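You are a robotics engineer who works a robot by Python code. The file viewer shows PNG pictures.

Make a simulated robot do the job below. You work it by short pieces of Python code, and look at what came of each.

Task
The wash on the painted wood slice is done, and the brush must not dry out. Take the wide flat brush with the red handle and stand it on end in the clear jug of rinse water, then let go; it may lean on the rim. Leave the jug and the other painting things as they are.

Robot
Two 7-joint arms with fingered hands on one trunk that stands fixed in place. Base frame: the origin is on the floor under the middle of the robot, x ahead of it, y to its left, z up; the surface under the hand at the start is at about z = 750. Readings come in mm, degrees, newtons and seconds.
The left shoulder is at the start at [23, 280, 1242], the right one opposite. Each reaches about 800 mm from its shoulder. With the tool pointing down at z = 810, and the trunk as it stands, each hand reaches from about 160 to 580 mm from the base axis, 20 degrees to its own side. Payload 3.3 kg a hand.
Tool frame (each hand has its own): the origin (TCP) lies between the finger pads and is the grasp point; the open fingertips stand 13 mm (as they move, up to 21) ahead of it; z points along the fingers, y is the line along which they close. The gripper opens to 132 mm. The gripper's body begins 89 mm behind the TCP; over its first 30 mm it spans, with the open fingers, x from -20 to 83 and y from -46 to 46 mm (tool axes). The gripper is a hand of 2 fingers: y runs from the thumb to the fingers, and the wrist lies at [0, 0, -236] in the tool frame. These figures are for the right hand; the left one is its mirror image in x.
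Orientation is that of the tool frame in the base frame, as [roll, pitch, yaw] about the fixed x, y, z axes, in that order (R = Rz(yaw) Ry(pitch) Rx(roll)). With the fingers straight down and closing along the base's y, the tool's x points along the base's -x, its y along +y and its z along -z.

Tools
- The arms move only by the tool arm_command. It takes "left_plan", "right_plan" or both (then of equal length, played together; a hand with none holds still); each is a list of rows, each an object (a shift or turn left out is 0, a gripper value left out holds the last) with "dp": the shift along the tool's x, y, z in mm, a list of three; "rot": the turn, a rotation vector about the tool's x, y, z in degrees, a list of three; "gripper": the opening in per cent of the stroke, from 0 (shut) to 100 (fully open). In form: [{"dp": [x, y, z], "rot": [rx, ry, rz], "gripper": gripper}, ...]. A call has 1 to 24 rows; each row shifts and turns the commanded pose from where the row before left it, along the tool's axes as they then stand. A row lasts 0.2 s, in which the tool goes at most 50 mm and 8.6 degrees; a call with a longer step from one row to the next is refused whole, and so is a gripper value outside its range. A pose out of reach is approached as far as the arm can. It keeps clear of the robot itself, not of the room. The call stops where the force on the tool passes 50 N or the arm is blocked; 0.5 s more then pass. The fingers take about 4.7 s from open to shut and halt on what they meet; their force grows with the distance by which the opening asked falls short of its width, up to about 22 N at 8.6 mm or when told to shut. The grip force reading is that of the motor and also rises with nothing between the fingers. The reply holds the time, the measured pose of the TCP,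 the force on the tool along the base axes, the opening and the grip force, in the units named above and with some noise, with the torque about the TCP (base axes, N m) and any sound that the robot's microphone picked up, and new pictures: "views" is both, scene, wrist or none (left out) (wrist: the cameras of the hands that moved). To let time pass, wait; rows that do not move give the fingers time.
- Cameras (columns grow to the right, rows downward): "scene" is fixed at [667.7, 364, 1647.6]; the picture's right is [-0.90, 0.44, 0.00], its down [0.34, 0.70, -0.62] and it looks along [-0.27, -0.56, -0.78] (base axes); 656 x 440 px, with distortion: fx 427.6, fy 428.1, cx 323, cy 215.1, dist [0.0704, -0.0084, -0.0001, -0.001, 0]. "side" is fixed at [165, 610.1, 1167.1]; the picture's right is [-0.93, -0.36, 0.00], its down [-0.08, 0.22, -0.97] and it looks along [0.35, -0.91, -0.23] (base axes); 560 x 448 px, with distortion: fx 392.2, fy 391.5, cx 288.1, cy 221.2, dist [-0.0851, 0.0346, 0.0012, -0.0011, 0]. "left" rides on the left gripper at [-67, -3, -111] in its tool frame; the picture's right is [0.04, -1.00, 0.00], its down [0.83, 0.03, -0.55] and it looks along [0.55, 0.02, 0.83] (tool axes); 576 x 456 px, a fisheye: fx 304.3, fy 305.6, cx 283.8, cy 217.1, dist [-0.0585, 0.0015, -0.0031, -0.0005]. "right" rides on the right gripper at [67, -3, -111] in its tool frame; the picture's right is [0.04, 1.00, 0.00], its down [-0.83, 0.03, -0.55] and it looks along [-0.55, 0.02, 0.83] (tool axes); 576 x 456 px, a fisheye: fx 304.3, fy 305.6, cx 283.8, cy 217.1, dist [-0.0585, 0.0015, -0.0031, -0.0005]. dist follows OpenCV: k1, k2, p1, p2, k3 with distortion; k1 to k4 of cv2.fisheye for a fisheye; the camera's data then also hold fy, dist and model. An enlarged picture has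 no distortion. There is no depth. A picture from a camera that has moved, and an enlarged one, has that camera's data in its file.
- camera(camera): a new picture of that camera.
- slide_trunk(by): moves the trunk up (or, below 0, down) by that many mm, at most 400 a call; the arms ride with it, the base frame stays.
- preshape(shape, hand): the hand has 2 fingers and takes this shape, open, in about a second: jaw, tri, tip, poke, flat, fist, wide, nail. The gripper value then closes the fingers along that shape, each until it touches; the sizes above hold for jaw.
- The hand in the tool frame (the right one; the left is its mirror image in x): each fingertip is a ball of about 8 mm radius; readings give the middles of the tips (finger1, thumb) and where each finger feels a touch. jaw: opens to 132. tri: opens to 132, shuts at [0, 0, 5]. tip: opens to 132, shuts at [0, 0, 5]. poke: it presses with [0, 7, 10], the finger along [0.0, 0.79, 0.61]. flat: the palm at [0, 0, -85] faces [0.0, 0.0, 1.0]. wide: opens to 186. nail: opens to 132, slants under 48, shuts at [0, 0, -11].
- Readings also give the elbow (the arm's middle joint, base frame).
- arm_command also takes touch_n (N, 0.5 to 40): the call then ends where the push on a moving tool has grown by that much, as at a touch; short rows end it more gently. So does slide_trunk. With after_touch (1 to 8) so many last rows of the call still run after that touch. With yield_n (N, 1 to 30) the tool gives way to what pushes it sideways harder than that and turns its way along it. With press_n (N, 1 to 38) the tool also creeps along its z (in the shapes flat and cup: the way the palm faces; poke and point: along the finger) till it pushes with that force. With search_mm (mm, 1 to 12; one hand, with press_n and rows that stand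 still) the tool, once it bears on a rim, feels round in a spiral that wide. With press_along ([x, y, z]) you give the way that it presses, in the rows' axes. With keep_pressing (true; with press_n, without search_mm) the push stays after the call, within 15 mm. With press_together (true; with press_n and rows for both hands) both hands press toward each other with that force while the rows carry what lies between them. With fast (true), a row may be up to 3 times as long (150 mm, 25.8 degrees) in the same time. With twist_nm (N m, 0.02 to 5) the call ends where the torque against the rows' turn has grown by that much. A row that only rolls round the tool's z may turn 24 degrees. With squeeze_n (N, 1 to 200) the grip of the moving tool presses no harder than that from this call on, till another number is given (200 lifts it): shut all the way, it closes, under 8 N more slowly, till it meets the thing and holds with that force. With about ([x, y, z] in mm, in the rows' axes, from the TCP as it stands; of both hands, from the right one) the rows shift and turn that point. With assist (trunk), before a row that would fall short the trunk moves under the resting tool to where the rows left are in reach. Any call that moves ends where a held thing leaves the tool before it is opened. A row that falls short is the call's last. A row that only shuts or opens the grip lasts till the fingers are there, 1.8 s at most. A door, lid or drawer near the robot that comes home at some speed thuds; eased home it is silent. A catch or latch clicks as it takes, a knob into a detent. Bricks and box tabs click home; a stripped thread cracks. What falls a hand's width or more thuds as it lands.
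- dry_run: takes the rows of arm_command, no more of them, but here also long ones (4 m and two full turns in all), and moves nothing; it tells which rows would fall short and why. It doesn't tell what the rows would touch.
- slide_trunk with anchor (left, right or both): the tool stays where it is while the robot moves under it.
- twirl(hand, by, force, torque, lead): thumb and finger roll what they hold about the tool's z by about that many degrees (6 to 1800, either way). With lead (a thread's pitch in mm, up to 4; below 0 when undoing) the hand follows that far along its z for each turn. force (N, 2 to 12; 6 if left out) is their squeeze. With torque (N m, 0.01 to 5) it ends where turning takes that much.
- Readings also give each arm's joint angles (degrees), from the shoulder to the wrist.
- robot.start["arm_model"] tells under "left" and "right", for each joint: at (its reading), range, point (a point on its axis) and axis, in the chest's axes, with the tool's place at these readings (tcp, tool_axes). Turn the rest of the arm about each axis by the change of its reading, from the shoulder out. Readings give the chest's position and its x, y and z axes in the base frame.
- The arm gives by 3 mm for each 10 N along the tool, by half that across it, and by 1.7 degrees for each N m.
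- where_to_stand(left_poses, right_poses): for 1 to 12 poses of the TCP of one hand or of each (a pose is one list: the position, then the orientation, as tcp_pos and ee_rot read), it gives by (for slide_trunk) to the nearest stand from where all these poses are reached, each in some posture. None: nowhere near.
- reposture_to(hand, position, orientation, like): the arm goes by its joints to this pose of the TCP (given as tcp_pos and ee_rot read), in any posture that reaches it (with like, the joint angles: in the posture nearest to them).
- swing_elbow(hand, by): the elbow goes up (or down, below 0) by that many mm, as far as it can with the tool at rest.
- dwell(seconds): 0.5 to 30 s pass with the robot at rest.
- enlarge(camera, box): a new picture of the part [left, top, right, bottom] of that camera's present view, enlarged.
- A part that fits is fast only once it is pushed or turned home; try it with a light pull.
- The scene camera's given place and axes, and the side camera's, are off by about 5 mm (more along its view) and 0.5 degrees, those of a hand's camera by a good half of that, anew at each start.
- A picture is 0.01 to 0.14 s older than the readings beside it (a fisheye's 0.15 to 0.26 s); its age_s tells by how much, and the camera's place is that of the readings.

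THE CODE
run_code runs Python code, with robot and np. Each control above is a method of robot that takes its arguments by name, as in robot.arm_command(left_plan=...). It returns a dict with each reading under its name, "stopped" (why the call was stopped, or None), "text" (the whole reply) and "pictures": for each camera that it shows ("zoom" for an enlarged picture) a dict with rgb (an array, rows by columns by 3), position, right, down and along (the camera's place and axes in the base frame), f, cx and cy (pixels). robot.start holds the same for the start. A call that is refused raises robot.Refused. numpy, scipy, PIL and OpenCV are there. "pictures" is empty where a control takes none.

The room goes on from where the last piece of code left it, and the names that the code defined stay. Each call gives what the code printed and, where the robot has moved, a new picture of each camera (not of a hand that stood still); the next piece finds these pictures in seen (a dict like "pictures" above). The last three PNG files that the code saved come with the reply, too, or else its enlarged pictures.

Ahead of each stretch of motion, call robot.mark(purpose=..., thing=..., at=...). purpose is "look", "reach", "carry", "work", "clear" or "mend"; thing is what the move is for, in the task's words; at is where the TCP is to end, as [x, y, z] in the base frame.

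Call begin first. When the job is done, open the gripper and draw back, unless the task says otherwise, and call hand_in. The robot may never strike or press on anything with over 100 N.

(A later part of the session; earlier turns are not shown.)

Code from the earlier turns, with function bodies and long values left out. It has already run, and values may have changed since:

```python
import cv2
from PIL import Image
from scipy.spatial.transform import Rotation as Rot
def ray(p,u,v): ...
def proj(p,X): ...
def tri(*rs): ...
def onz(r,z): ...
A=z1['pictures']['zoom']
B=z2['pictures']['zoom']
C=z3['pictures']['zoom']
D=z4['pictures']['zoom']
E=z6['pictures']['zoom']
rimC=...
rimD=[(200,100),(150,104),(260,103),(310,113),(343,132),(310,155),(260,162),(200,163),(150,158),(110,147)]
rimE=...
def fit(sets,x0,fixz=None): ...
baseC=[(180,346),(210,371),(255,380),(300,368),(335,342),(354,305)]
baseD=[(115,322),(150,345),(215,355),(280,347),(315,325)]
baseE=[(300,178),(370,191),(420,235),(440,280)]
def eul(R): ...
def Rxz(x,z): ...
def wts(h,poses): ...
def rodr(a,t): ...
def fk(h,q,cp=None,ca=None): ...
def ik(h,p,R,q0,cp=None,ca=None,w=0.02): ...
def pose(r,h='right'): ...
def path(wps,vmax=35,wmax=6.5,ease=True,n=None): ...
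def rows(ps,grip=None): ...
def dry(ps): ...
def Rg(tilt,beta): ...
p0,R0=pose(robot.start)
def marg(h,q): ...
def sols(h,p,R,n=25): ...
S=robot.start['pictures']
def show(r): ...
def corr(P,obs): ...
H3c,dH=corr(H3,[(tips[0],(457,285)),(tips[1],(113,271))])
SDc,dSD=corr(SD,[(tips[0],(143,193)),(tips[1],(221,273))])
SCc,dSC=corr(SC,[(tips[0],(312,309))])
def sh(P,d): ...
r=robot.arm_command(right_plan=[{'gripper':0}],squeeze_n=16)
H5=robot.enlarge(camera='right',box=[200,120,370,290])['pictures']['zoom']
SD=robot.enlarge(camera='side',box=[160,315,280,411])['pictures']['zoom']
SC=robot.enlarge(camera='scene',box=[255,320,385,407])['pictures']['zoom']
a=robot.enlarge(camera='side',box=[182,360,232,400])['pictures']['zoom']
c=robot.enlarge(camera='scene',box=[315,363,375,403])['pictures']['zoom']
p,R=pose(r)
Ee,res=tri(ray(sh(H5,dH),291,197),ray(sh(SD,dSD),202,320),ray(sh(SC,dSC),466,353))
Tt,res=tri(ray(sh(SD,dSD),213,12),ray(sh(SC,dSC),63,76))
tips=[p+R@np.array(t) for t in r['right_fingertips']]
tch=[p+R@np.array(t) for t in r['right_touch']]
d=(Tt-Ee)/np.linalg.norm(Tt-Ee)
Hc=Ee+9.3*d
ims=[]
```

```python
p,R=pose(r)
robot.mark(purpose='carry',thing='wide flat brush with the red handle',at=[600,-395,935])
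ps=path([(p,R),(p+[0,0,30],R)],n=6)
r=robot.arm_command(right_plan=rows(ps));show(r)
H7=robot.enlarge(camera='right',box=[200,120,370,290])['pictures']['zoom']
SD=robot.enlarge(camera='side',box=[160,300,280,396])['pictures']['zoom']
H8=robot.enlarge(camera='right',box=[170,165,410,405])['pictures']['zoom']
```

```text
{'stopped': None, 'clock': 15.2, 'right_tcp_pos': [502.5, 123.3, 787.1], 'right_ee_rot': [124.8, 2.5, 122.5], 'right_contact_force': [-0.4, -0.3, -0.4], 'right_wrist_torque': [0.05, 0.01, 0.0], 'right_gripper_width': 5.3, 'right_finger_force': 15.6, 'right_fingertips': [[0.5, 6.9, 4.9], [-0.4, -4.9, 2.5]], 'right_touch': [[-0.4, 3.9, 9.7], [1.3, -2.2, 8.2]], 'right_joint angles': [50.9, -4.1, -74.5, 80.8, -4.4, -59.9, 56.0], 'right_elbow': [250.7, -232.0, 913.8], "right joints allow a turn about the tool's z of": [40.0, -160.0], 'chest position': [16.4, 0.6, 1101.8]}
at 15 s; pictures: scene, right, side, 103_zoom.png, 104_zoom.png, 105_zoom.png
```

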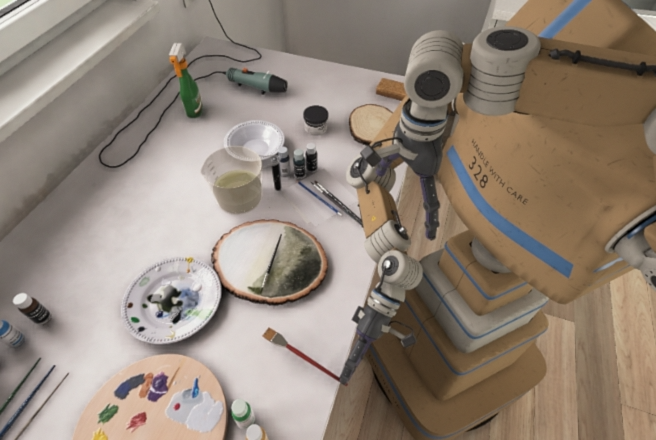

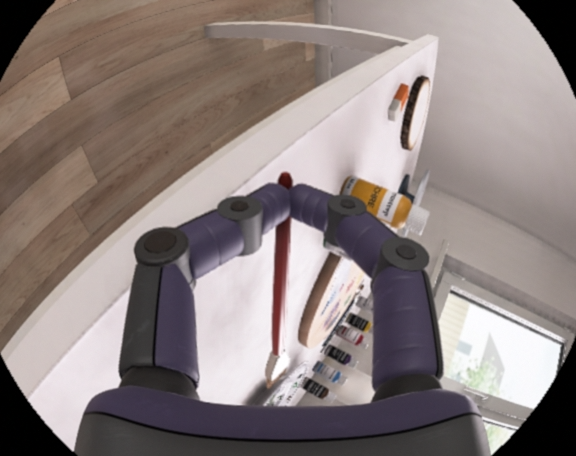

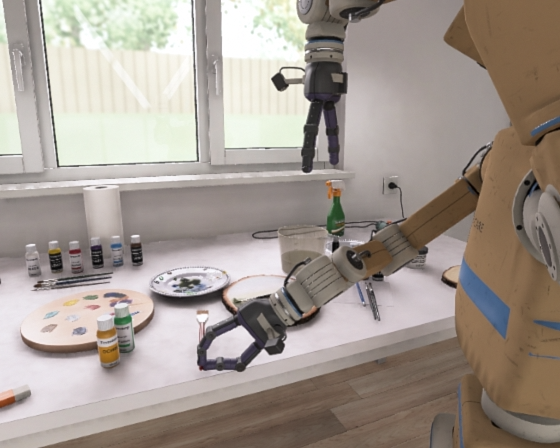

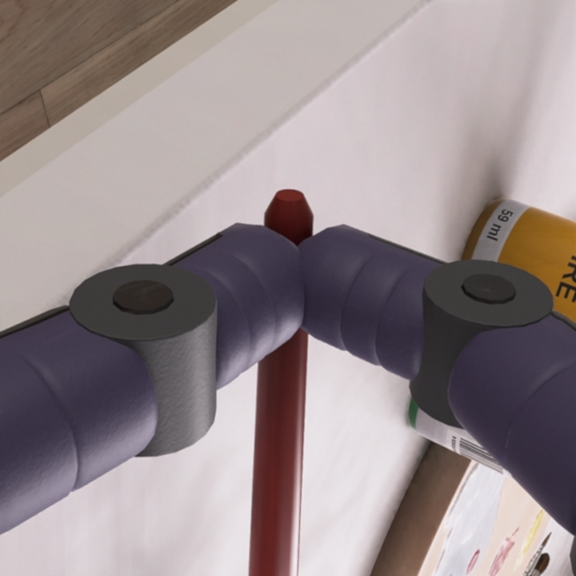

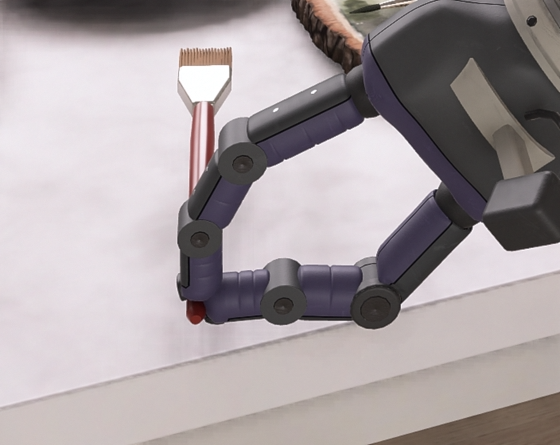

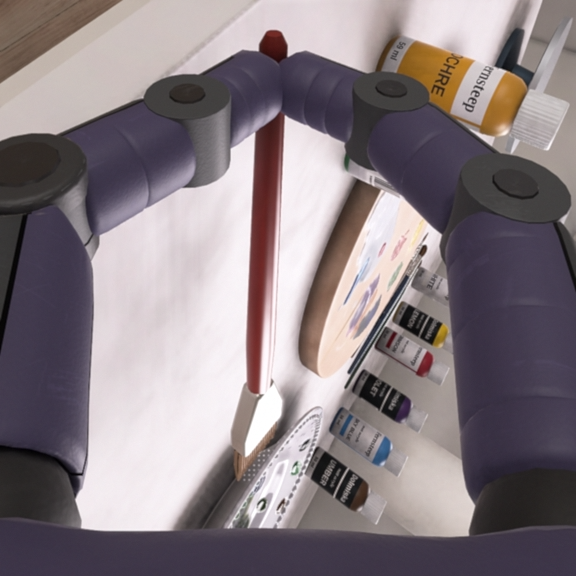

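```python
p,R=pose(r)
Ee,res=tri(ray(sh(H7,dH),290,196),ray(sh(SD,dSD),195,318));eT=R.T@(Ee-p);print(Ee,res,eT)
Tt,res=tri(ray(sh(SD,dSD),206,49),ray(sh(H8,dH),255,466));tT=R.T@(Tt-p);print(Tt,res,tT,np.linalg.norm(tT-eT))
c1=tri(ray(sh(SD,dSD),232,49),ray(sh(H8,dH),237,482));c2=tri(ray(sh(SD,dSD),180,50),ray(sh(H8,dH),273,450));print(c1,c2)
wT=R.T@(c2[0]-c1[0]);wT/=np.linalg.norm(wT);print(wT*100)
dHT=R.T@dH
aT=(eT-tT)/np.linalg.norm(eT-tT)   # bristles -> handle end
wT-=aT*(wT@aT);wT/=np.linalg.norm(wT)
nT=np.cross(aT,wT)
if nT[2]<0:nT=-nT      # flat side normal, away from the hand
print('a',aT*100,'n',nT*100)
def Rup(head,lean):
    h=np.array([np.cos(np.radians(head)),np.sin(np.radians(head)),0])
    zt=np.array([0,0,1.])-aT*aT[2];zt/=np.linalg.norm(zt)
    Rm=np.stack([[0,0,1.],h,np.cross([0,0,1.],h)],1)@np.stack([aT,zt,np.cross(aT,zt)],1).T
    n=Rm@nT
    return Rot.from_rotvec(np.cross([0,0,1.],n)*np.radians(lean)).as_matrix()@Rm,n
J=np.array([532,-444,0.])
RF,nF=Rup(-10,18);print(nF*100,RF[:,2]*100)
tipF=J+26*nF+[0,0,755];pF=tipF-RF@tT;print('final',pF)
R3,_=Rup(-10,6);tip3=J+8*nF+[0,0,900];p3=tip3-R3@tT
R2,_=Rup(2,10);p2=np.array([550,-270,880])-R2@tT
R1=Rxz([-0.25,0.62,0.74],[np.cos(np.radians(20)),np.sin(np.radians(20)),-0.2]);p1=np.array([545,0,935.])
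wp=[(p,R),(p1,R1),(p2,R2),(p3,R3)]
ps=path(wp,n=24)
rw=rows(ps);print(max(np.linalg.norm(x['dp']) for x in rw),max(np.linalg.norm(x['rot']) for x in rw))
print(dry(ps)['text'])
cp=np.array(r['chest position']);ca=np.array(r['chest axes']).T
q=np.array(r['right_joint angles'])
LT=np.array([[345,-72,1112],[345,77,1112],[345,-60,1160]])
for pp,RR in ps+path([(p3,R3),(pF,RF)],n=4)[1:]:
    q,e=ik('right',pp,RR,q,cp,ca);pts=fk('right',q,cp,ca)[2]
    body=np.vstack([pts[3:],pp+RR@[75,0,-120],pp+RR@[0,0,-120],pp])
    print('tcp',pp,'tip',pp+RR@tT,'elb',pts[3],'clr',np.linalg.norm(body[:,None]-LT[None],axis=2).min().round(),round(marg('right',q).min()))
```

```text
[504.5 137.4 780.7] [1.0, 1.0] [11.1  0.4 11. ]
[611.7 -33.7 790.4] [0.4, 0.4] [-191.1    0.3    9.2] 202.16455794021306
(array([600.7, -37.5, 789.5]), [0.8, 0.8]) (array([621.7, -28.4, 791.8]), [1.6, 1.6])
[-16.1  63.5  75.5]
a [100.    0.1   0.9] n [ -0.5 -76.6  64.3]
[76.6 64.3  0. ] [ 96.3 -19.2 -19. ]
final [ 586.7 -386.9  938.7]
38.9643324460082 6.5521961364311165
right hand would fall short: row 21 (row 21: the arm would meet the robot's body; short by 22.0 mm and 1.0 degrees; another posture of the arm reaches the last pose; with assist the robot looks for a place from which the rows are in reach)
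right fingertips at the last pose, as now bent (base frame): [[547.0, -431.0, 1092.0], [547.0, -419.0, 1091.0]]
tcp [502.5 123.3 787.1] tip [611.7 -33.7 790.4] elb [ 249.9 -232.   912.2] clr 198.0 19
tcp [504.6 121.6 792.6] tip [610.7 -37.5 790.5] elb [ 249.8 -234.8  911.5] clr 196.0 20
tcp [509.1 117.  804.5] tip [608.4 -46.  790.4] elb [ 249.5 -241.3  909.8] clr 194.0 21
tcp [514.9 108.5 820.5] tip [604.8 -57.6 790.1] elb [ 248.9 -250.5  907.6] clr 193.0 23
tcp [520.4  97.8 836.5] tip [601.  -69.3 789.7] elb [ 248.  -260.1  905.5] clr 185.0 25
tcp [525.5  85.  852.6] tip [596.8 -80.9 789.4] elb [ 246.7 -269.5  903.5] clr 176.0 27
tcp [530.3  70.5 868.8] tip [592.3 -92.1 789.3] elb [ 245.1 -278.4  901.7] clr 167.0 28
tcp [534.7  54.5 885.1] tip [ 587.7 -102.6  789.8] elb [ 243.2 -286.6  899.9] clr 159.0 30
tcp [538.6  37.4 901.5] tip [ 582.8 -112.3  790.9] elb [ 241.1 -293.6  898.2] clr 150.0 31
tcp [542.   19.3 918. ] tip [ 577.7 -120.9  792.8] elb [ 239.2 -299.4  896.7] clr 141.0 33
tcp [544.9   0.6 934.5] tip [ 572.4 -128.3  795.8] elb [ 237.5 -303.7  895.6] clr 132.0 33
tcp [547.6 -20.8 952.3] tip [ 567.2 -136.7  801.3] elb [ 236.5 -308.4  895.2] clr 122.0 34
tcp [550.2 -46.8 971.9] tip [ 562.5 -148.3  810.2] elb [ 236.3 -315.4  896.2] clr 112.0 32
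tcp [552.6 -76.4 992.4] tip [ 558.6 -162.9  821.8] elb [ 237.  -324.5  898.7] clr 100.0 28
tcp [ 554.9 -108.7 1012.5] tip [ 555.4 -180.2  835.1] elb [ 238.  -335.5  902.7] clr 102.0 24
tcp [ 556.8 -142.8 1031.4] tip [ 553.  -199.9  848.9] elb [ 238.  -348.6  906.9] clr 119.0 21
tcp [ 558.3 -177.6 1047.9] tip [ 551.4 -222.   862. ] elb [ 233.4 -360.8  907. ] clr 137.0 19
tcp [ 559.2 -212.3 1061. ] tip [ 550.4 -246.   872.9] elb [ 220.8 -358.   893.6] clr 159.0 17
tcp [ 559.6 -245.9 1069.7] tip [ 550.  -271.7  880.3] elb [ 206.4 -330.2  873.2] clr 182.0 16
tcp [ 558.6 -279.2 1075.9] tip [ 549.3 -300.2  886. ] elb [ 198.6 -281.4  861.7] clr 205.0 15
tcp [ 556.3 -313.4 1081.5] tip [ 547.8 -331.9  891.3] elb [ 204.2 -217.1  873.4] clr 221.0 10
tcp [ 552.7 -348.4 1086.1] tip [ 545.4 -365.7  895.8] elb [ 224.6 -183.6  903. ] clr 255.0 1
tcp [ 548.3 -383.9 1089.3] tip [ 542.3 -400.5  898.8] elb [ 263.  -191.   944.7] clr 221.0 1
tcp [ 544.6 -411.  1090.5] tip [ 539.5 -426.8  899.9] elb [ 260.2 -266.2  919.3] clr 286.0 1
tcp [ 542.8 -423.7 1090.6] tip [ 538.1 -438.9  900. ] elb [ 257.  -283.7  915.1] clr 302.0 1
tcp [ 549.8 -417.9 1066.5] tip [ 540.3 -437.1  876.4] elb [ 225.7 -273.4  882.9] clr 306.0 18
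tcp [ 564.7 -405.3 1014.7] tip [ 544.9 -433.2  826.5] elb [ 181.2 -263.4  850.9] clr 298.0 17
tcp [ 579.7 -392.7  962.9] tip [ 549.6 -429.2  777.5] elb [ 158.7 -253.2  839.6] clr 297.0 16
tcp [ 586.7 -386.9  938.7] tip [ 551.9 -427.3  755. ] elb [ 151.9 -249.5  836.8] clr 299.0 15
at 15 s; pictures: scene, side
```

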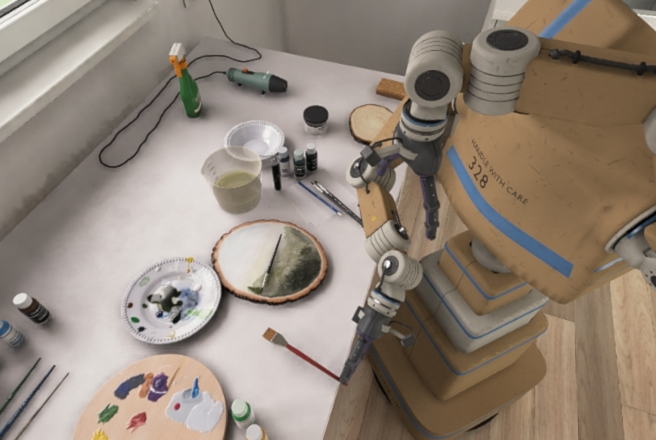

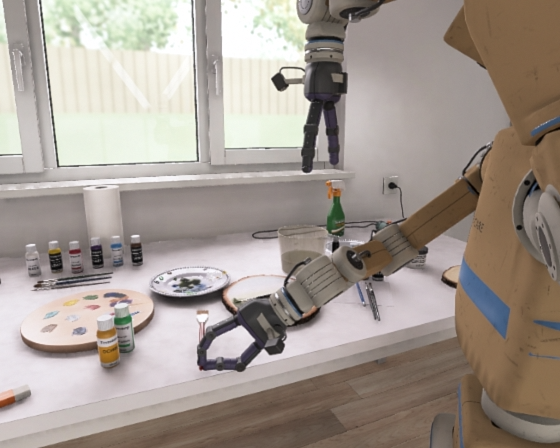

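```python
def plan(head,l3=8):
    RF,nF=Rup(head,18);tipF=J+26*nF+[0,0,755];pF=tipF-RF@tT
    R3,_=Rup(head,l3);p3=J+14*nF+[0,0,897]-R3@tT
    R2,_=Rup((head*2+25)/3,2);p2=np.array([560,-300,880])-R2@tT
    R1=Rxz([-0.35,0.6,0.74],[np.cos(np.radians(26)),np.sin(np.radians(26)),-0.25]);p1=np.array([540,-10,945.])
    return [(p,R),(p1,R1),(p2,R2),(p3,R3)],(pF,RF)
for head in (0,10,20,30):
    wp,fin=plan(head)
    ps=path(wp,n=20)+path([wp[-1],fin],n=4)[1:]
    print(head,dry(ps)['text'].split('\n')[0][:200])
    q=np.array(r['right_joint angles']);mc=1e9
    for i,(pp,RR) in enumerate(ps):
        q,e=ik('right',pp,RR,q,cp,ca);pts=fk('right',q,cp,ca)[2]
        body=np.vstack([pts[3:],pp+RR@[75,0,-120],pp+RR@[0,0,-120],pp]);mc=min(mc,np.linalg.norm(body[:,None]-LT[None],axis=2).min())
        if i in (8,11,14,17,20,24): print('  tip',pp+RR@tT,'elb',pts[3],'wr',pts[5],q,round(marg('right',q).min()))
    print('  clr',mc)
print('slice',[onz(ray(S['scene'],*u),768) for u in [(212,255),(270,220),(327,265),(275,302)]])
```

```text
0 every row is in reach
  tip [ 578.7 -138.6  810.5] elb [ 219.1 -316.6  880.7] wr [ 334.7 -104.7 1000.4] [ 40.2  12.1 -53.7 111.3  10.9 -59.2  73.4] 33
  tip [ 567.  -171.1  823. ] elb [ 190.9 -355.8  869.3] wr [ 327.9 -179.9 1021.8] [ 33.1  18.9 -38.3 122.    5.4 -55.6  93.6] 22
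  tip [ 563.6 -231.1  857.7] elb [ 171.6 -427.7  893.5] wr [ 322.4 -268.9 1050.5] [ 31.1  33.  -21.4 128.5 -10.9 -52.8 130.6] 16
  tip [ 556.1 -336.   886.1] elb [ 143.6 -504.3  954.9] wr [ 317.1 -353.2 1084.4] [ 31.7  51.9  -8.9 128.1 -28.5 -48.3 162.2] 10
  tip [ 541.  -433.3  897. ] elb [ 111.4 -539.9 1000. ] wr [ 311.7 -411.6 1106.1] [ 28.4  64.3  -1.  124.2 -35.5 -42.3 170.8] 1
  tip [ 548.7 -424.1  755. ] elb [ 109.8 -489.8  916.6] wr [ 344.1 -373.   983.7] [ 18.3  48.2 -15.7 115.5  -4.4 -43.3 129.3] 28
  clr 98.42919964118623
10 every row is in reach
  tip [ 578.7 -138.5  810.5] elb [ 220.4 -317.5  882. ] wr [ 334.5 -103.9 1000.1] [ 40.7  12.3 -54.4 111.2  11.3 -59.2  73.6] 33
  tip [ 567.7 -170.2  822.4] elb [ 192.6 -363.   873. ] wr [ 330.4 -185.1 1023. ] [ 33.7  20.3 -36.2 121.9  -2.1 -54.8  99.9] 22
  tip [ 563.7 -229.2  856.8] elb [ 170.  -446.8  907.6] wr [ 327.2 -285.5 1051. ] [ 32.2  37.3 -19.1 127.2 -20.6 -46.1 141. ] 17
  tip [ 556.4 -333.7  885.8] elb [ 128.6 -517.8  966.2] wr [ 321.4 -383.  1083.7] [ 28.9  56.   -5.  124.8 -30.6 -34.1 164.7] 7
  tip [ 539.  -431.9  897. ] elb [  88.7 -548.2 1006.9] wr [ 309.5 -450.3 1106.1] [ 19.3  67.5   8.4 120.  -34.4 -24.1 168.6] 3
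  tip [ 545.  -421.5  755. ] elb [  91.6 -503.8  926.6] wr [ 334.6 -406.7  983.7] [ 13.3  51.5  -6.2 114.6 -18.  -29.6 136.1] 29
  clr 99.39143777424944
20 every row is in reach
  tip [ 578.6 -138.5  810.5] elb [ 221.6 -318.4  883.1] wr [ 334.3 -103.5  999.9] [ 41.   12.5 -55.  111.1  11.8 -59.3  73.8] 33
  tip [ 568.3 -169.6  822. ] elb [ 195.  -370.1  877.6] wr [ 332.9 -190.6 1024.4] [ 34.5  21.6 -34.5 121.7  -8.6 -53.6 105.8] 22
  tip [ 563.7 -228.2  856.3] elb [ 167.9 -460.   918.3] wr [ 333.2 -301.9 1051.8] [ 33.   40.4 -17.2 125.5 -26.4 -39.  146.9] 19
  tip [ 556.5 -332.4  885.6] elb [ 120.5 -524.3  972.4] wr [ 329.8 -412.4 1083.1] [ 27.2  58.   -1.5 119.9 -32.8 -20.2 164.4] 8
  tip [ 536.8 -430.8  897. ] elb [  81.7 -549.8 1007.4] wr [ 313.9 -488.9 1106.1] [ 16.1  67.7  14.3 113.  -37.2  -6.5 164.6] 7
  tip [ 540.9 -419.6  755. ] elb [  80.7 -514.9  938.4] wr [ 331.1 -441.6  983.7] [ 10.3  54.5   0.3 111.2 -26.5 -14.4 138.2] 33
  clr 99.49409723309265
30 every row is in reach
  tip [ 578.5 -138.6  810.5] elb [ 222.6 -319.5  884.2] wr [ 334.1 -103.4  999.8] [ 41.4  12.8 -55.5 111.1  12.3 -59.3  74.1] 33
  tip [ 568.8 -169.5  821.9] elb [ 197.8 -377.5  882.9] wr [ 335.6 -196.6 1026.1] [ 35.5  23.  -33.2 121.5 -14.4 -52.2 111.4] 23
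  tip [ 563.7 -228.1  856.2] elb [ 165.9 -469.9  927.2] wr [ 340.5 -318.6 1053.1] [ 33.6  42.8 -15.4 123.2 -30.5 -31.5 150.4] 21
  tip [ 556.4 -332.1  885.6] elb [ 119.8 -527.4  977.9] wr [ 342.1 -441.2 1082.9] [ 27.8  59.    0.1 113.4 -35.7  -6.7 162.6] 9
  tip [ 534.4 -430.2  897. ] elb [  85.  -552.  1015.9] wr [ 325.  -526.  1106.1] [ 19.   69.1  13.  103.7 -40.3  10.4 159.9] 12
  tip [ 536.5 -418.4  755. ] elb [  77.7 -526.1  954.9] wr [ 333.8 -476.5  983.7] [ 10.   58.3   2.4 105.5 -31.8   1.4 137.7] 34
  clr 99.5113482076741
slice [array([ 658.4, -275.4,  768. ]), array([ 492.1, -314.9,  768. ]), array([ 419. , -126.8,  768. ]), array([567.7, -90.7, 768. ])]
at 15 s; pictures: scene, side
```

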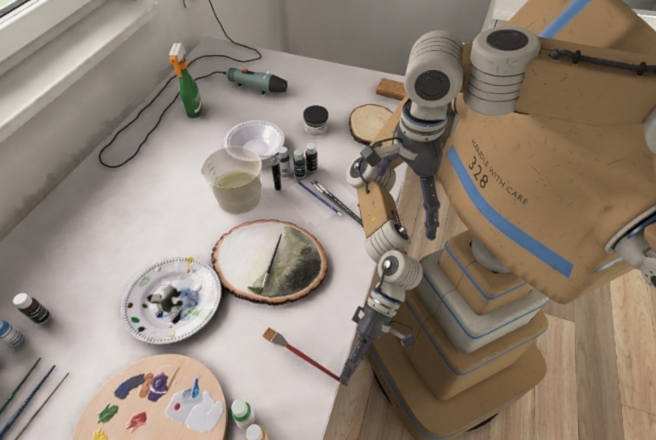

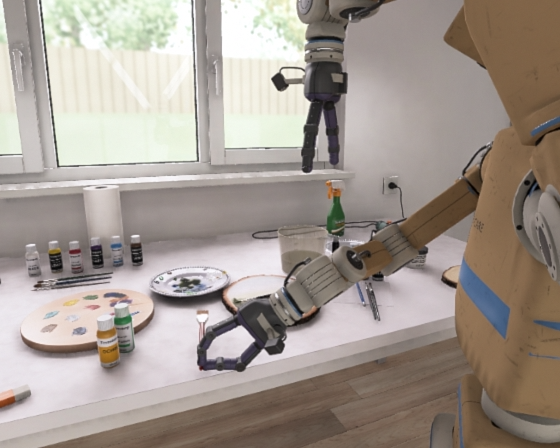

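```python
head=22
RF,nF=Rup(head,18);tipF=J+26*nF+[0,0,755];pF=tipF-RF@tT
R3,_=Rup(head,10);p3=J+16*nF+[0,0,897]-R3@tT
R2,_=Rup(23,-6);p2=np.array([575,-310,882])-R2@tT
R1=Rxz([-0.35,0.68,0.66],[np.cos(np.radians(28)),np.sin(np.radians(28)),-0.16]);p1=np.array([555,-30,935.])
ps=path([(p,R),(p1,R1),(p2,R2),(p3,R3)],n=24)
rw=rows(ps);print(max(np.linalg.norm(x['dp']) for x in rw),max(np.linalg.norm(x['rot']) for x in rw))
print(dry(ps)['text']);print(dry(ps[::2]+path([(p3,R3),(pF,RF)],n=6)[1:]+[(pF-60*RF[:,2],RF)])['text'])
q=np.array(r['right_joint angles'])
for i,(pp,RR) in enumerate(ps):
    q,e=ik('right',pp,RR,q,cp,ca);pts=fk('right',q,cp,ca)[2]
    body=np.vstack([pts[3:],pp+RR@[75,0,-120],pp+RR@[0,0,-120],pp])
    print('tcp',pp,'tip',pp+RR@tT,'elb',pts[3],'clr',np.linalg.norm(body[:,None]-LT[None],axis=2).min().round(),round(marg('right',q).min()))
```

```text
33.82411910333638 8.270682473567657
every row is in reach
right fingertips at the last pose, as now bent (base frame): [[545.0, -406.0, 1087.0], [539.0, -395.0, 1086.0]]
every row is in reach
right fingertips at the last pose, as now bent (base frame): [[500.0, -392.0, 951.0], [494.0, -382.0, 949.0]]
tcp [502.5 123.3 787.1] tip [611.7 -33.7 790.4] elb [ 249.9 -232.   912.2] clr 198.0 19
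tcp [505.5 118.9 793.6] tip [612.6 -39.6 791.9] elb [ 250.  -237.9  911. ] clr 196.0 20
tcp [511.8 108.9 807.3] tip [614.3 -52.2 795.3] elb [ 249.8 -250.   908.8] clr 192.0 23
tcp [520.1  94.5 825.3] tip [616.2 -69.  800.1] elb [ 249.  -265.2  906.3] clr 183.0 26
tcp [528.   78.8 843. ] tip [617.7 -85.7 804.8] elb [ 247.4 -279.6  904.1] clr 172.0 29
tcp [535.2  62.1 860.2] tip [ 618.7 -102.2  808.9] elb [ 244.7 -293.4  901.8] clr 162.0 31
tcp [541.7  44.2 877. ] tip [ 619.1 -118.2  812. ] elb [ 240.7 -306.7  899.2] clr 155.0 34
tcp [547.1  25.4 893.3] tip [ 618.9 -133.1  813.8] elb [ 235.4 -319.8  896.1] clr 150.0 36
tcp [551.3   5.7 909.1] tip [ 617.9 -146.3  814.1] elb [ 228.6 -333.   892.7] clr 149.0 39
tcp [554.  -14.8 924.4] tip [ 616.1 -157.3  812.9] elb [ 220.5 -346.6  889.4] clr 151.0 36
tcp [555.2 -36.2 939.2] tip [ 613.2 -165.3  810.5] elb [ 211.2 -361.1  886.5] clr 140.0 34
tcp [555.9 -59.9 954. ] tip [ 610.2 -171.4  808.3] elb [ 201.1 -377.6  885.4] clr 125.0 31
tcp [556.5 -86.1 969. ] tip [ 607.3 -176.4  808.2] elb [ 190.7 -395.7  886.6] clr 121.0 29
tcp [ 557.  -114.3  983.9] tip [ 604.4 -181.1  811. ] elb [ 180.  -414.4  890.2] clr 129.0 27
tcp [ 557.5 -143.9  998.6] tip [ 601.3 -186.5  817.3] elb [ 169.2 -433.1  895.9] clr 149.0 26
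tcp [ 557.9 -174.5 1012.7] tip [ 597.9 -194.   826.7] elb [ 158.6 -451.5  903.9] clr 177.0 25
tcp [ 558.3 -205.5 1026.2] tip [ 594.2 -204.8  838.3] elb [ 148.1 -469.6  914.6] clr 207.0 25
tcp [ 558.5 -236.5 1038.7] tip [ 590.3 -219.8  850.8] elb [ 137.9 -487.6  928.3] clr 239.0 25
tcp [ 558.8 -266.9 1050.1] tip [ 586.1 -239.8  862.7] elb [ 127.6 -505.2  945.4] clr 270.0 19
tcp [ 558.9 -296.2 1060.2] tip [ 581.6 -265.6  872.7] elb [ 117.5 -522.   966.2] clr 298.0 12
tcp [ 559.  -324.  1068.7] tip [ 576.8 -297.6  880.1] elb [ 107.8 -536.9  990.3] clr 321.0 6
tcp [ 556.9 -349.9 1075.6] tip [ 569.4 -336.5  885.2] elb [  97.4 -549.9 1018.1] clr 342.0 3
tcp [ 548.5 -374.5 1081.3] tip [ 555.1 -380.5  890.2] elb [  82.2 -560.7 1048.7] clr 360.0 1
tcp [ 540.5 -392.5 1084.8] tip [ 542.6 -413.8  894.7] elb [  70.6 -565.3 1066.5] clr 370.0 1
tcp [ 537.  -400.9 1086.2] tip [ 536.9 -428.8  897. ] elb [  65.2 -566.9 1075.7] clr 375.0 1
at 15 s; pictures: scene, side
```

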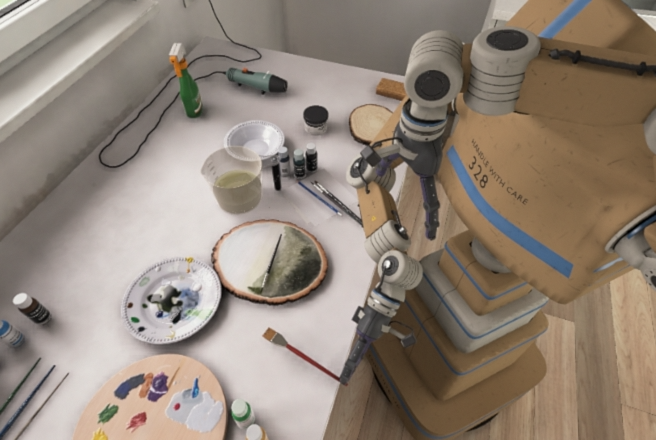

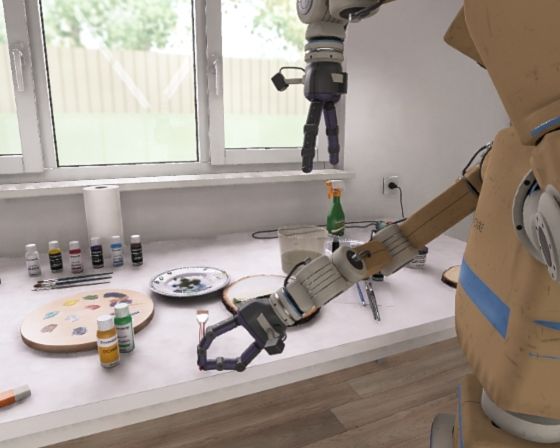

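```python
R3=RF;p3=J+18*nF+[0,0,897]-R3@tT
hd=lambda a:np.array([np.cos(np.radians(a)),np.sin(np.radians(a)),0])
R2=Rxz(hd(100)*np.sin(np.radians(25))+[0,0,np.cos(np.radians(25))],hd(24)+[0,0,-0.14]);p2=np.array([562,-235,1052.])
R1=Rxz([-0.35,0.7,0.62],hd(28)+[0,0,-0.2]);p1=np.array([552,-25,925.])
ps=path([(p,R),(p1,R1),(p2,R2),(p3,R3)],n=24)
rw=rows(ps);print(max(np.linalg.norm(x['dp']) for x in rw),max(np.linalg.norm(x['rot']) for x in rw))
t=dry(ps)['text'];print(t)
q=np.array(r['right_joint angles']);mc=1e9;ok=True
for i,(pp,RR) in enumerate(ps):
    q,e=ik('right',pp,RR,q,cp,ca);pts=fk('right',q,cp,ca)[2]
    body=np.vstack([pts[3:],pp+RR@[75,0,-120],pp+RR@[0,0,-120],pp]);mc=min(mc,np.linalg.norm(body[:,None]-LT[None],axis=2).min())
    tp=pp+RR@tT
    if tp[2]<788 or (np.linalg.norm((tp-J)[:2])<105 and tp[2]<884): ok=False
    if i%2==0: print(tp,pts[3],round(marg('right',q).min()))
print(mc,ok)
if ok and mc>112 and t.startswith('every'):
    robot.mark(purpose='carry',thing='wide flat brush with the red handle',at=[float(x) for x in pF])
    r=robot.arm_command(right_plan=rw);show(r)
    H7=robot.enlarge(camera='right',box=[170,165,410,405])['pictures']['zoom']
    SD=robot.enlarge(camera='side',box=[215,140,395,284])['pictures']['zoom']
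    SC=robot.enlarge(camera='scene',box=[130,85,330,220])['pictures']['zoom']
```

```text
30.73366461773509 5.698619849807648
every row is in reach
right fingertips at the last pose, as now bent (base frame): [[553.0, -378.0, 1082.0], [547.0, -368.0, 1080.0]]
[611.7 -33.7 790.4] [ 249.9 -232.   912.2] 19
[613.6 -52.1 792.6] [ 249.3 -250.   908.2] 23
[615.6 -84.4 795.3] [ 244.7 -281.   901.3] 29
[ 615.8 -114.2  797.7] [ 236.  -308.3  894.6] 34
[ 614.  -141.6  801.8] [ 225.2 -332.6  889.4] 39
[ 609.8 -167.6  809.1] [ 214.9 -356.9  888. ] 34
[ 604.3 -196.4  823.2] [ 208.4 -387.2  896.2] 28
[ 598.2 -230.2  842.5] [ 205.7 -425.5  919.1] 24
[ 590.7 -268.1  862.2] [ 199.  -465.5  952.6] 22
[ 581.3 -308.9  877.2] [ 181.8 -498.9  983.2] 22
[ 567.7 -352.8  887.2] [ 155.7 -525.7 1008.9] 15
[ 548.8 -400.3  894.8] [ 122.  -547.7 1035.4] 8
[ 537.6 -426.9  897. ] [ 101.4 -557.2 1051.7] 6
113.8950142524416 True
{'stopped': None, 'clock': 21.0, 'right_tcp_pos': [545.5, -373.5, 1079.4], 'right_ee_rot': [129.4, -72.1, 72.7], 'right_contact_force': [0.1, -0.3, -1.1], 'right_wrist_torque': [0.0, 0.01, 0.0], 'right_gripper_width': 3.5, 'right_finger_force': 16.0, 'right_fingertips': [[0.5, 6.9, 4.9], [0.2, -5.2, 3.4]], 'right_touch': [[-0.2, 3.8, 10.7], [0.1, -1.3, 7.7]], 'right_joint angles': [38.1, 72.2, -8.3, 115.5, -42.0, -12.1, 166.3], 'right_elbow': [107.3, -555.6, 1040.6], "right joints allow a turn about the tool's z of": [10.0, -340.0], 'chest position': [16.6, -2.9, 1100.0]}
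at 21 s; pictures: scene, right, side, 119_zoom.png, 120_zoom.png, 121_zoom.png
```

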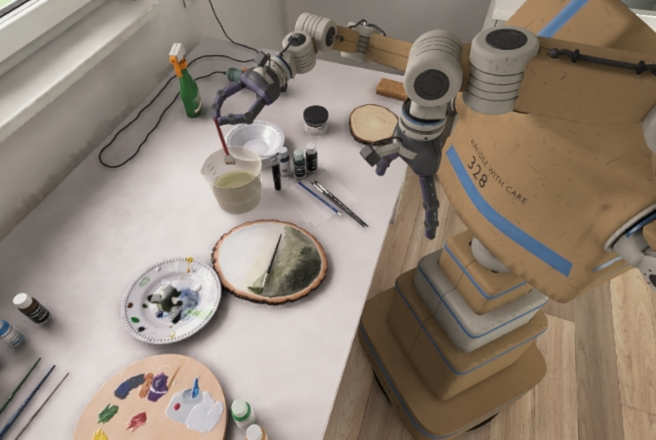

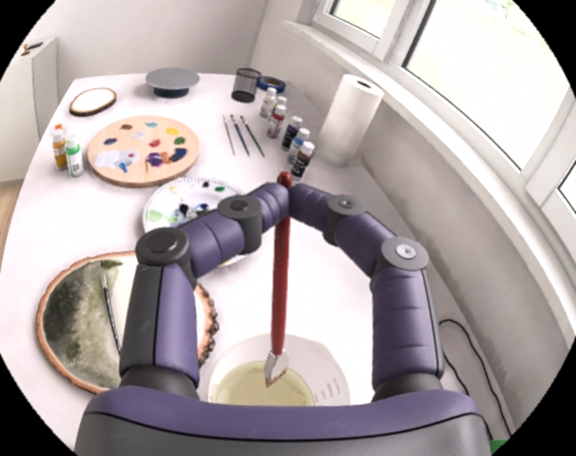

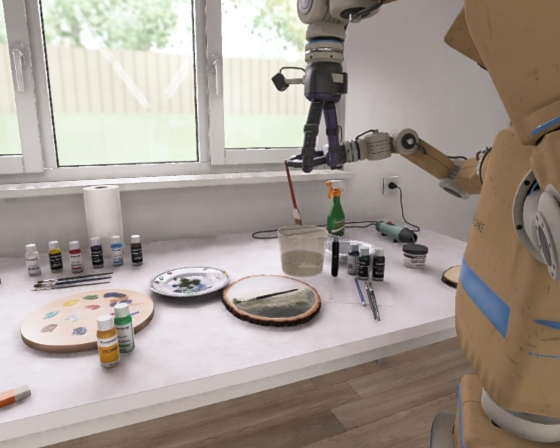

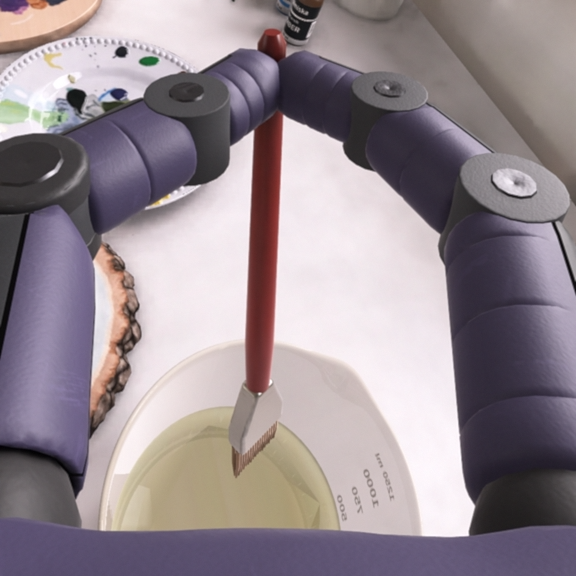

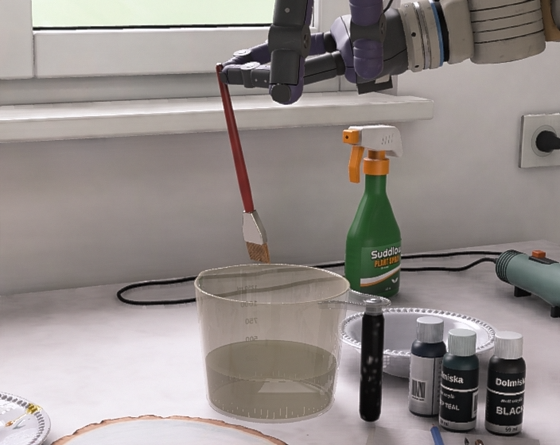

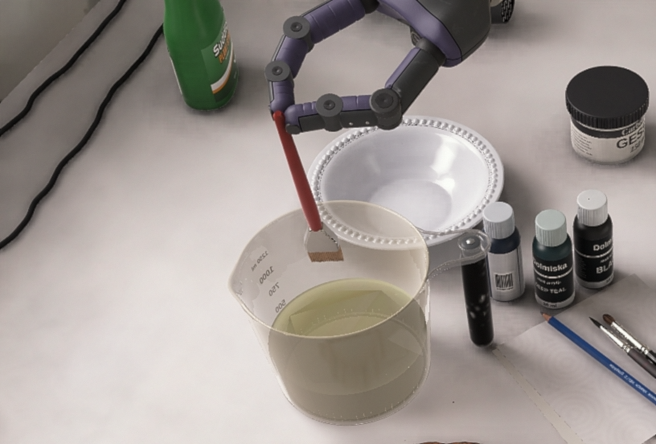

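```python
p,R=pose(r)
Ew,Tw=p+R@eT,p+R@tT
H7c=sh(H7,R@dHT)
print('pred',proj(H7c,[Ew,Tw]),proj(SD,[Ew,Tw]),proj(SC,[Ew,Tw]))
SDc,d1=corr(SD,[(Ew,(219,64)),(Tw,(260,262))]);SCc,d2=corr(SC,[(Ew,(276,113)),(Tw,(327,261))]);print(d1,d2)
print(corr(SD,[(Tw,(260,262))])[1],corr(SC,[(Tw,(327,261))])[1])
rimH=[(255,341),(200,351),(150,388),(115,448),(101,510),(300,349)]
print(fit([(sh(C,d2),rimC),(sh(D,d1),rimD),(H7c,rimH)],[533,-444,868,74]))
print(fit([(sh(C,d2),rimC),(sh(D,d1),rimD),(H7c,rimH),(sh(E,R0@dHT),rimE)],[533,-444,868,74]))
print(fit([(H7c,rimH),(sh(E,R0@dHT),rimE)],[533,-444,868,74]))
print('base',fit([(sh(C,d2),baseC),(sh(D,d1),baseD),(sh(E,R0@dHT),baseE)],[550,-440,750,60]))
print('water',fit([(sh(C,d2),[(265,201),(200,217),(330,228),(165,255)]),(sh(D,d1),[(215,223),(140,231),(300,232),(112,252),(215,288)]),(H7c,[(225,407),(160,433),(120,510),(310,455),(336,510)])],[533,-444,800,65]))
print(tri(ray(SDc,260,262),ray(SCc,327,261),ray(H7c,256,457)),Tw)
```

```text
pred [[283.1  35.5]
 [257.8 465.7]] [[215.1  58.9]
 [258.9 260.1]] [[277.9 102.6]
 [329.9 254.5]]
[2.3 0.5 3.1] [-3.4 -2.8  3.9]
[ 1.3 -0.   1.8] [-3.7 -2.4  3.2]
(array([ 531.6, -441.8,  874.2,   74. ]), np.float64(1.6358246215381915))
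(array([ 531.1, -443.6,  873.3,   74.1]), np.float64(3.513921440459655))
(array([ 531.8, -444.1,  871.6,   74.7]), np.float64(3.5277627740506396))
base (array([ 531.8, -445.7,  754.4,   62.3]), np.float64(1.8793620053227786))
water (array([ 532.7, -442. ,  797.1,   63. ]), np.float64(1.8976050261343012))
(array([ 537.6, -424.5,  898.2]), [0.8, 0.6, 0.9]) [ 536.6 -426.6  895.8]
at 21 s; pictures: none, as the robot has not moved
```

```python
J=np.array([531.6,-442.5,0.])
tT2=R.T@(np.array([537.3,-425.2,897])-p)
tipF=J+26*nF+[0,0,756];pF=tipF-R@tT2
ps=path([(p,R),(pF+[0,0,12],R)],n=10)
t=dry(ps)['text'];print(t,pF)
robot.mark(purpose='carry',thing='wide flat brush with the red handle',at=[float(x) for x in pF])
r=robot.arm_command(right_plan=rows(ps));show(r)
H7=robot.enlarge(camera='right',box=[170,165,410,405])['pictures']['zoom']
SD=robot.enlarge(camera='side',box=[250,190,370,286])['pictures']['zoom']
SC=robot.enlarge(camera='scene',box=[165,120,315,221])['pictures']['zoom']
p,R=pose(r);Tw=p+R@tT2;print(Tw,proj(sh(SD,d1),Tw),proj(sh(SC,d2),Tw))
```

```text
every row is in reach
right fingertips at the last pose, as now bent (base frame): [[556.0, -371.0, 953.0], [550.0, -360.0, 951.0]] [ 547.8 -366.1  938.4]
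{'stopped': None, 'clock': 23.2, 'right_tcp_pos': [548.9, -365.3, 952.6], 'right_ee_rot': [129.4, -72.1, 72.7], 'right_contact_force': [0.0, 0.8, 0.1], 'right_wrist_torque': [0.01, -0.01, 0.03], 'right_gripper_width': 3.5, 'right_finger_force': 16.2, 'right_fingertips': [[0.5, 6.9, 4.9], [0.2, -5.2, 3.4]], 'right_touch': [[-0.6, 3.8, 11.5], [-0.3, -1.1, 6.7]], 'right_joint angles': [12.9, 65.2, -8.2, 113.2, -19.6, -12.0, 146.0], 'right_elbow': [81.6, -541.7, 981.9], "right joints allow a turn about the tool's z of": [30.0, -320.0], 'chest position': [16.5, -2.8, 1100.2]}
[ 540.7 -417.   770.2] [[217.3 355.8]] [[318.7 355.6]]
at 23 s; pictures: scene, right, side, 125_zoom.png, 126_zoom.png, 127_zoom.png
```

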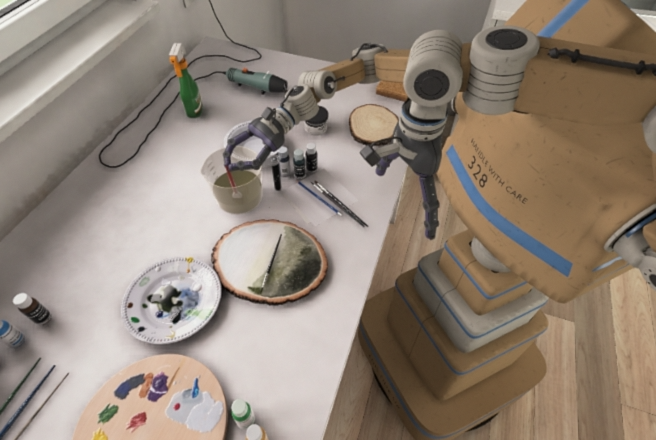

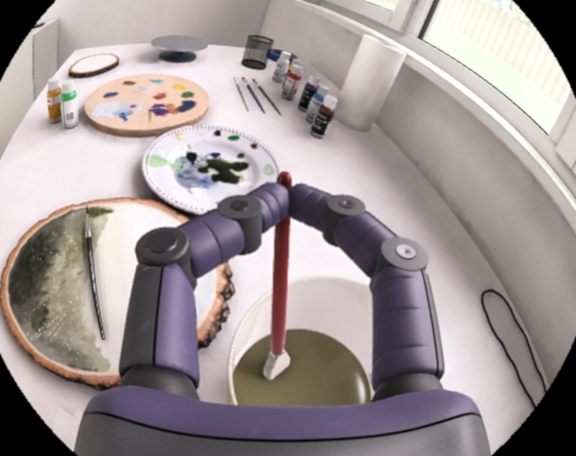

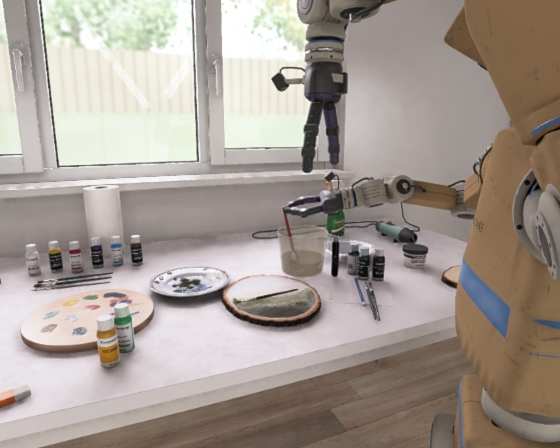

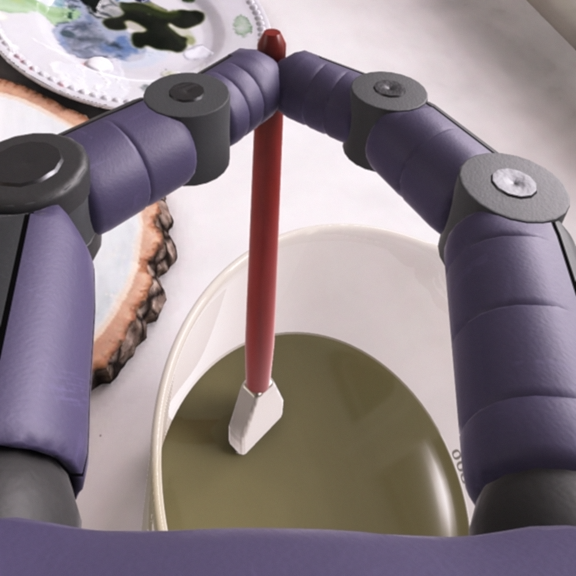

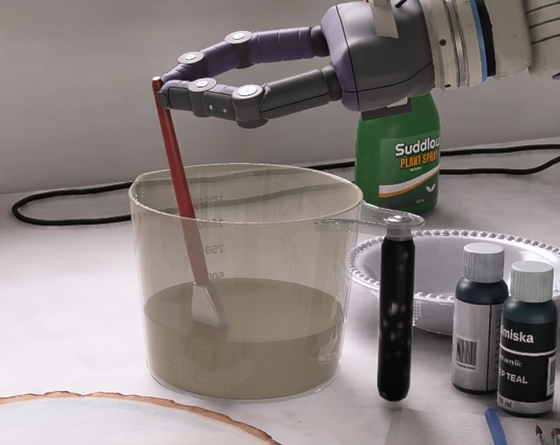

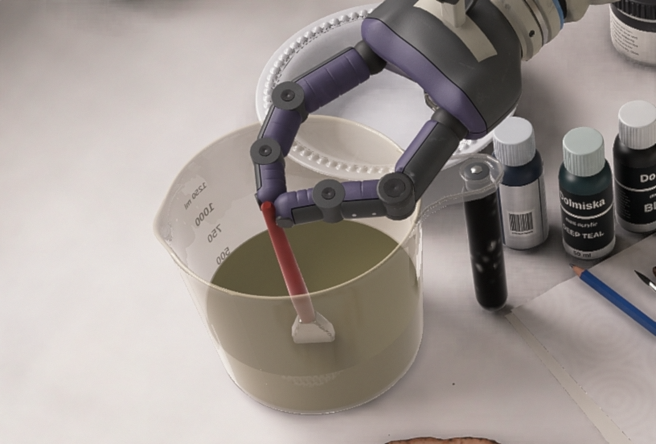

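```python
p,R=pose(r)
ps=[(p+[0,0,-s],R) for s in (0,4,8,10.5,12.5,14,15.5,17)]
r=robot.arm_command(right_plan=rows(ps),touch_n=1.2);show(r)
H7=robot.enlarge(camera='right',box=[170,165,410,405])['pictures']['zoom']
SD=robot.enlarge(camera='side',box=[250,190,370,286])['pictures']['zoom']
SC=robot.enlarge(camera='scene',box=[165,120,315,221])['pictures']['zoom']
p,R=pose(r);Tw=p+R@tT2;print(Tw,proj(sh(SD,d1),Tw),proj(sh(SC,d2),Tw))
```

```text
{'stopped': None, 'clock': 25.0, 'right_tcp_pos': [548.8, -365.7, 935.4], 'right_ee_rot': [129.4, -72.0, 72.5], 'right_contact_force': [1.1, -0.8, -0.9], 'right_wrist_torque': [-0.03, 0.05, 0.01], 'right_gripper_width': 3.5, 'right_finger_force': 16.8, 'right_fingertips': [[0.5, 6.9, 4.9], [0.2, -5.2, 3.4]], 'right_touch': [[0.2, 3.9, 11.2], [0.0, -2.3, 8.1]], 'right_joint angles': [11.5, 63.2, -9.1, 112.0, -17.7, -11.4, 142.8], 'right_elbow': [78.1, -537.3, 971.8], "right joints allow a turn about the tool's z of": [40.0, -320.0], 'chest position': [16.4, -2.8, 1100.2]}
[ 540.3 -417.7  753.1] [[218.1 380.7]] [[323.1 372.6]]
at 25 s; pictures: scene, right, side, 130_zoom.png, 131_zoom.png, 132_zoom.png
```

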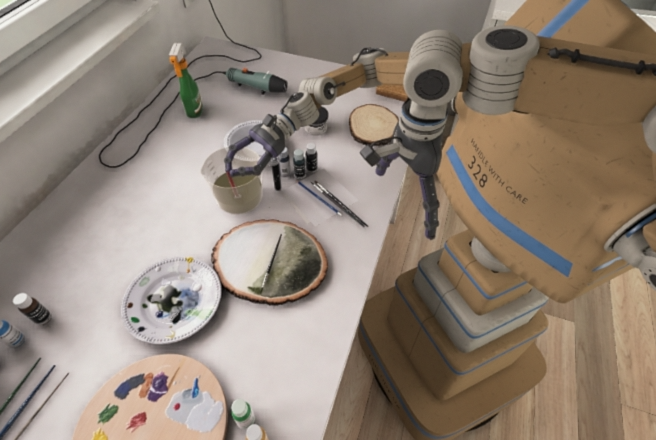

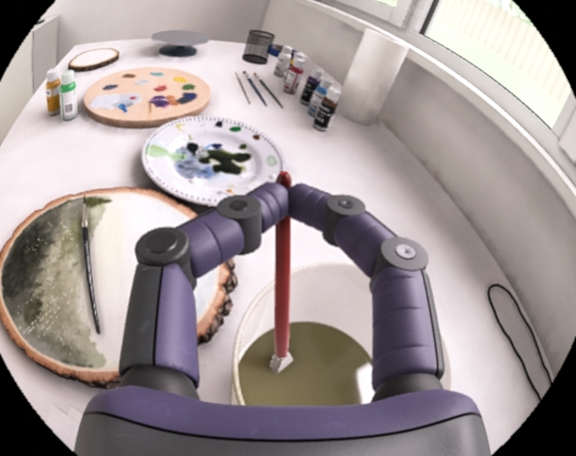

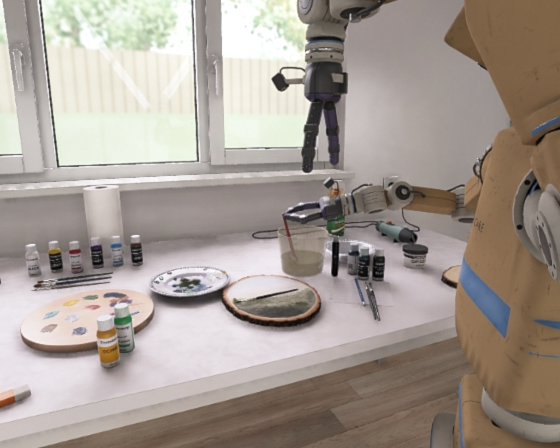

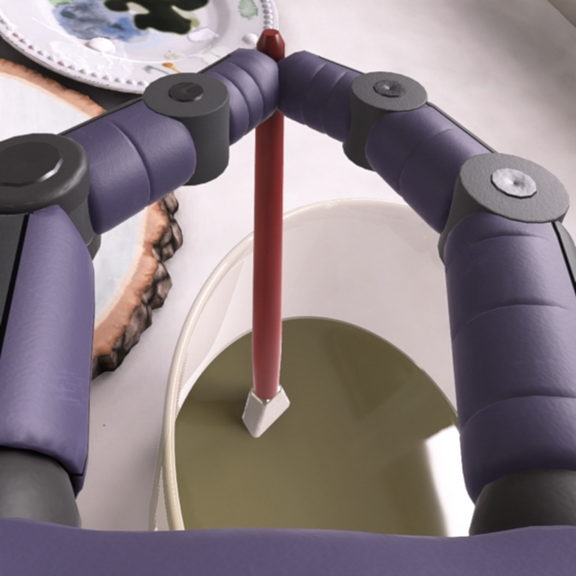

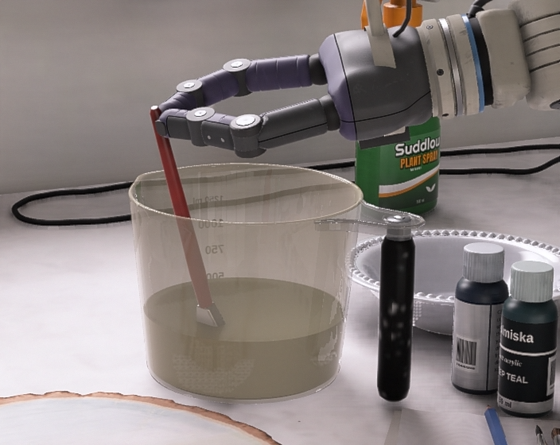

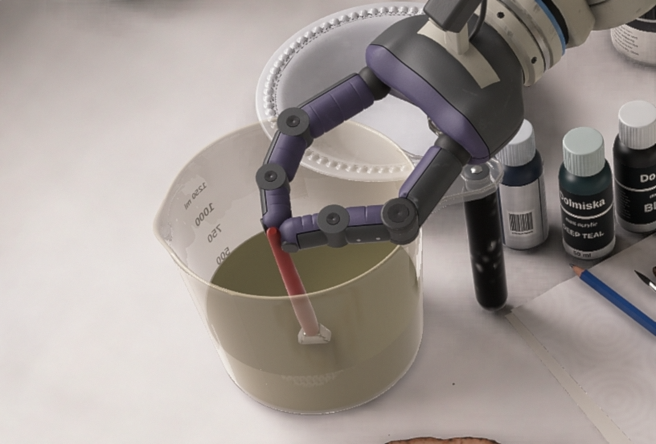

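```python
p,R=pose(r)
pC=p-55*R[:,2]+[0,0,90]
robot.mark(purpose='clear',thing='wide flat brush with the red handle',at=[float(x) for x in pC])
r=robot.arm_command(right_plan=[{'gripper':25}]);show(r)
SD=robot.enlarge(camera='side',box=[250,190,370,286])['pictures']['zoom']
SC=robot.enlarge(camera='scene',box=[165,120,315,221])['pictures']['zoom']
p,R=pose(r)
ps=path([(p,R),(p-28*R[:,2]+[0,0,25],R),(pC,R)],n=10);print(dry(ps)['text'])
```

```text
{'stopped': None, 'clock': 26.2, 'right_tcp_pos': [548.8, -365.4, 935.3], 'right_ee_rot': [129.5, -72.2, 72.6], 'right_contact_force': [0.3, 0.2, -0.3], 'right_mean force': [-0.09, -0.15, 0.02], 'right_wrist_torque': [-0.03, 0.0, 0.01], 'right_gripper_width': 33.3, 'right_finger_force': 0.0, 'right_fingertips': [[0.2, 23.8, 5.0], [-0.3, -24.3, 5.1]], 'right_joint angles': [11.5, 63.2, -9.1, 112.0, -17.7, -11.4, 142.8], 'right_elbow': [78.1, -537.3, 971.8], "right joints allow a turn about the tool's z of": [40.0, -320.0], 'chest position': [16.4, -2.8, 1100.2]}
every row is in reach
right fingertips at the last pose, as now bent (base frame): [[513.0, -405.0, 1041.0], [494.0, -361.0, 1029.0]]
at 26 s; pictures: scene, right, side, 135_zoom.png, 136_zoom.png
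```

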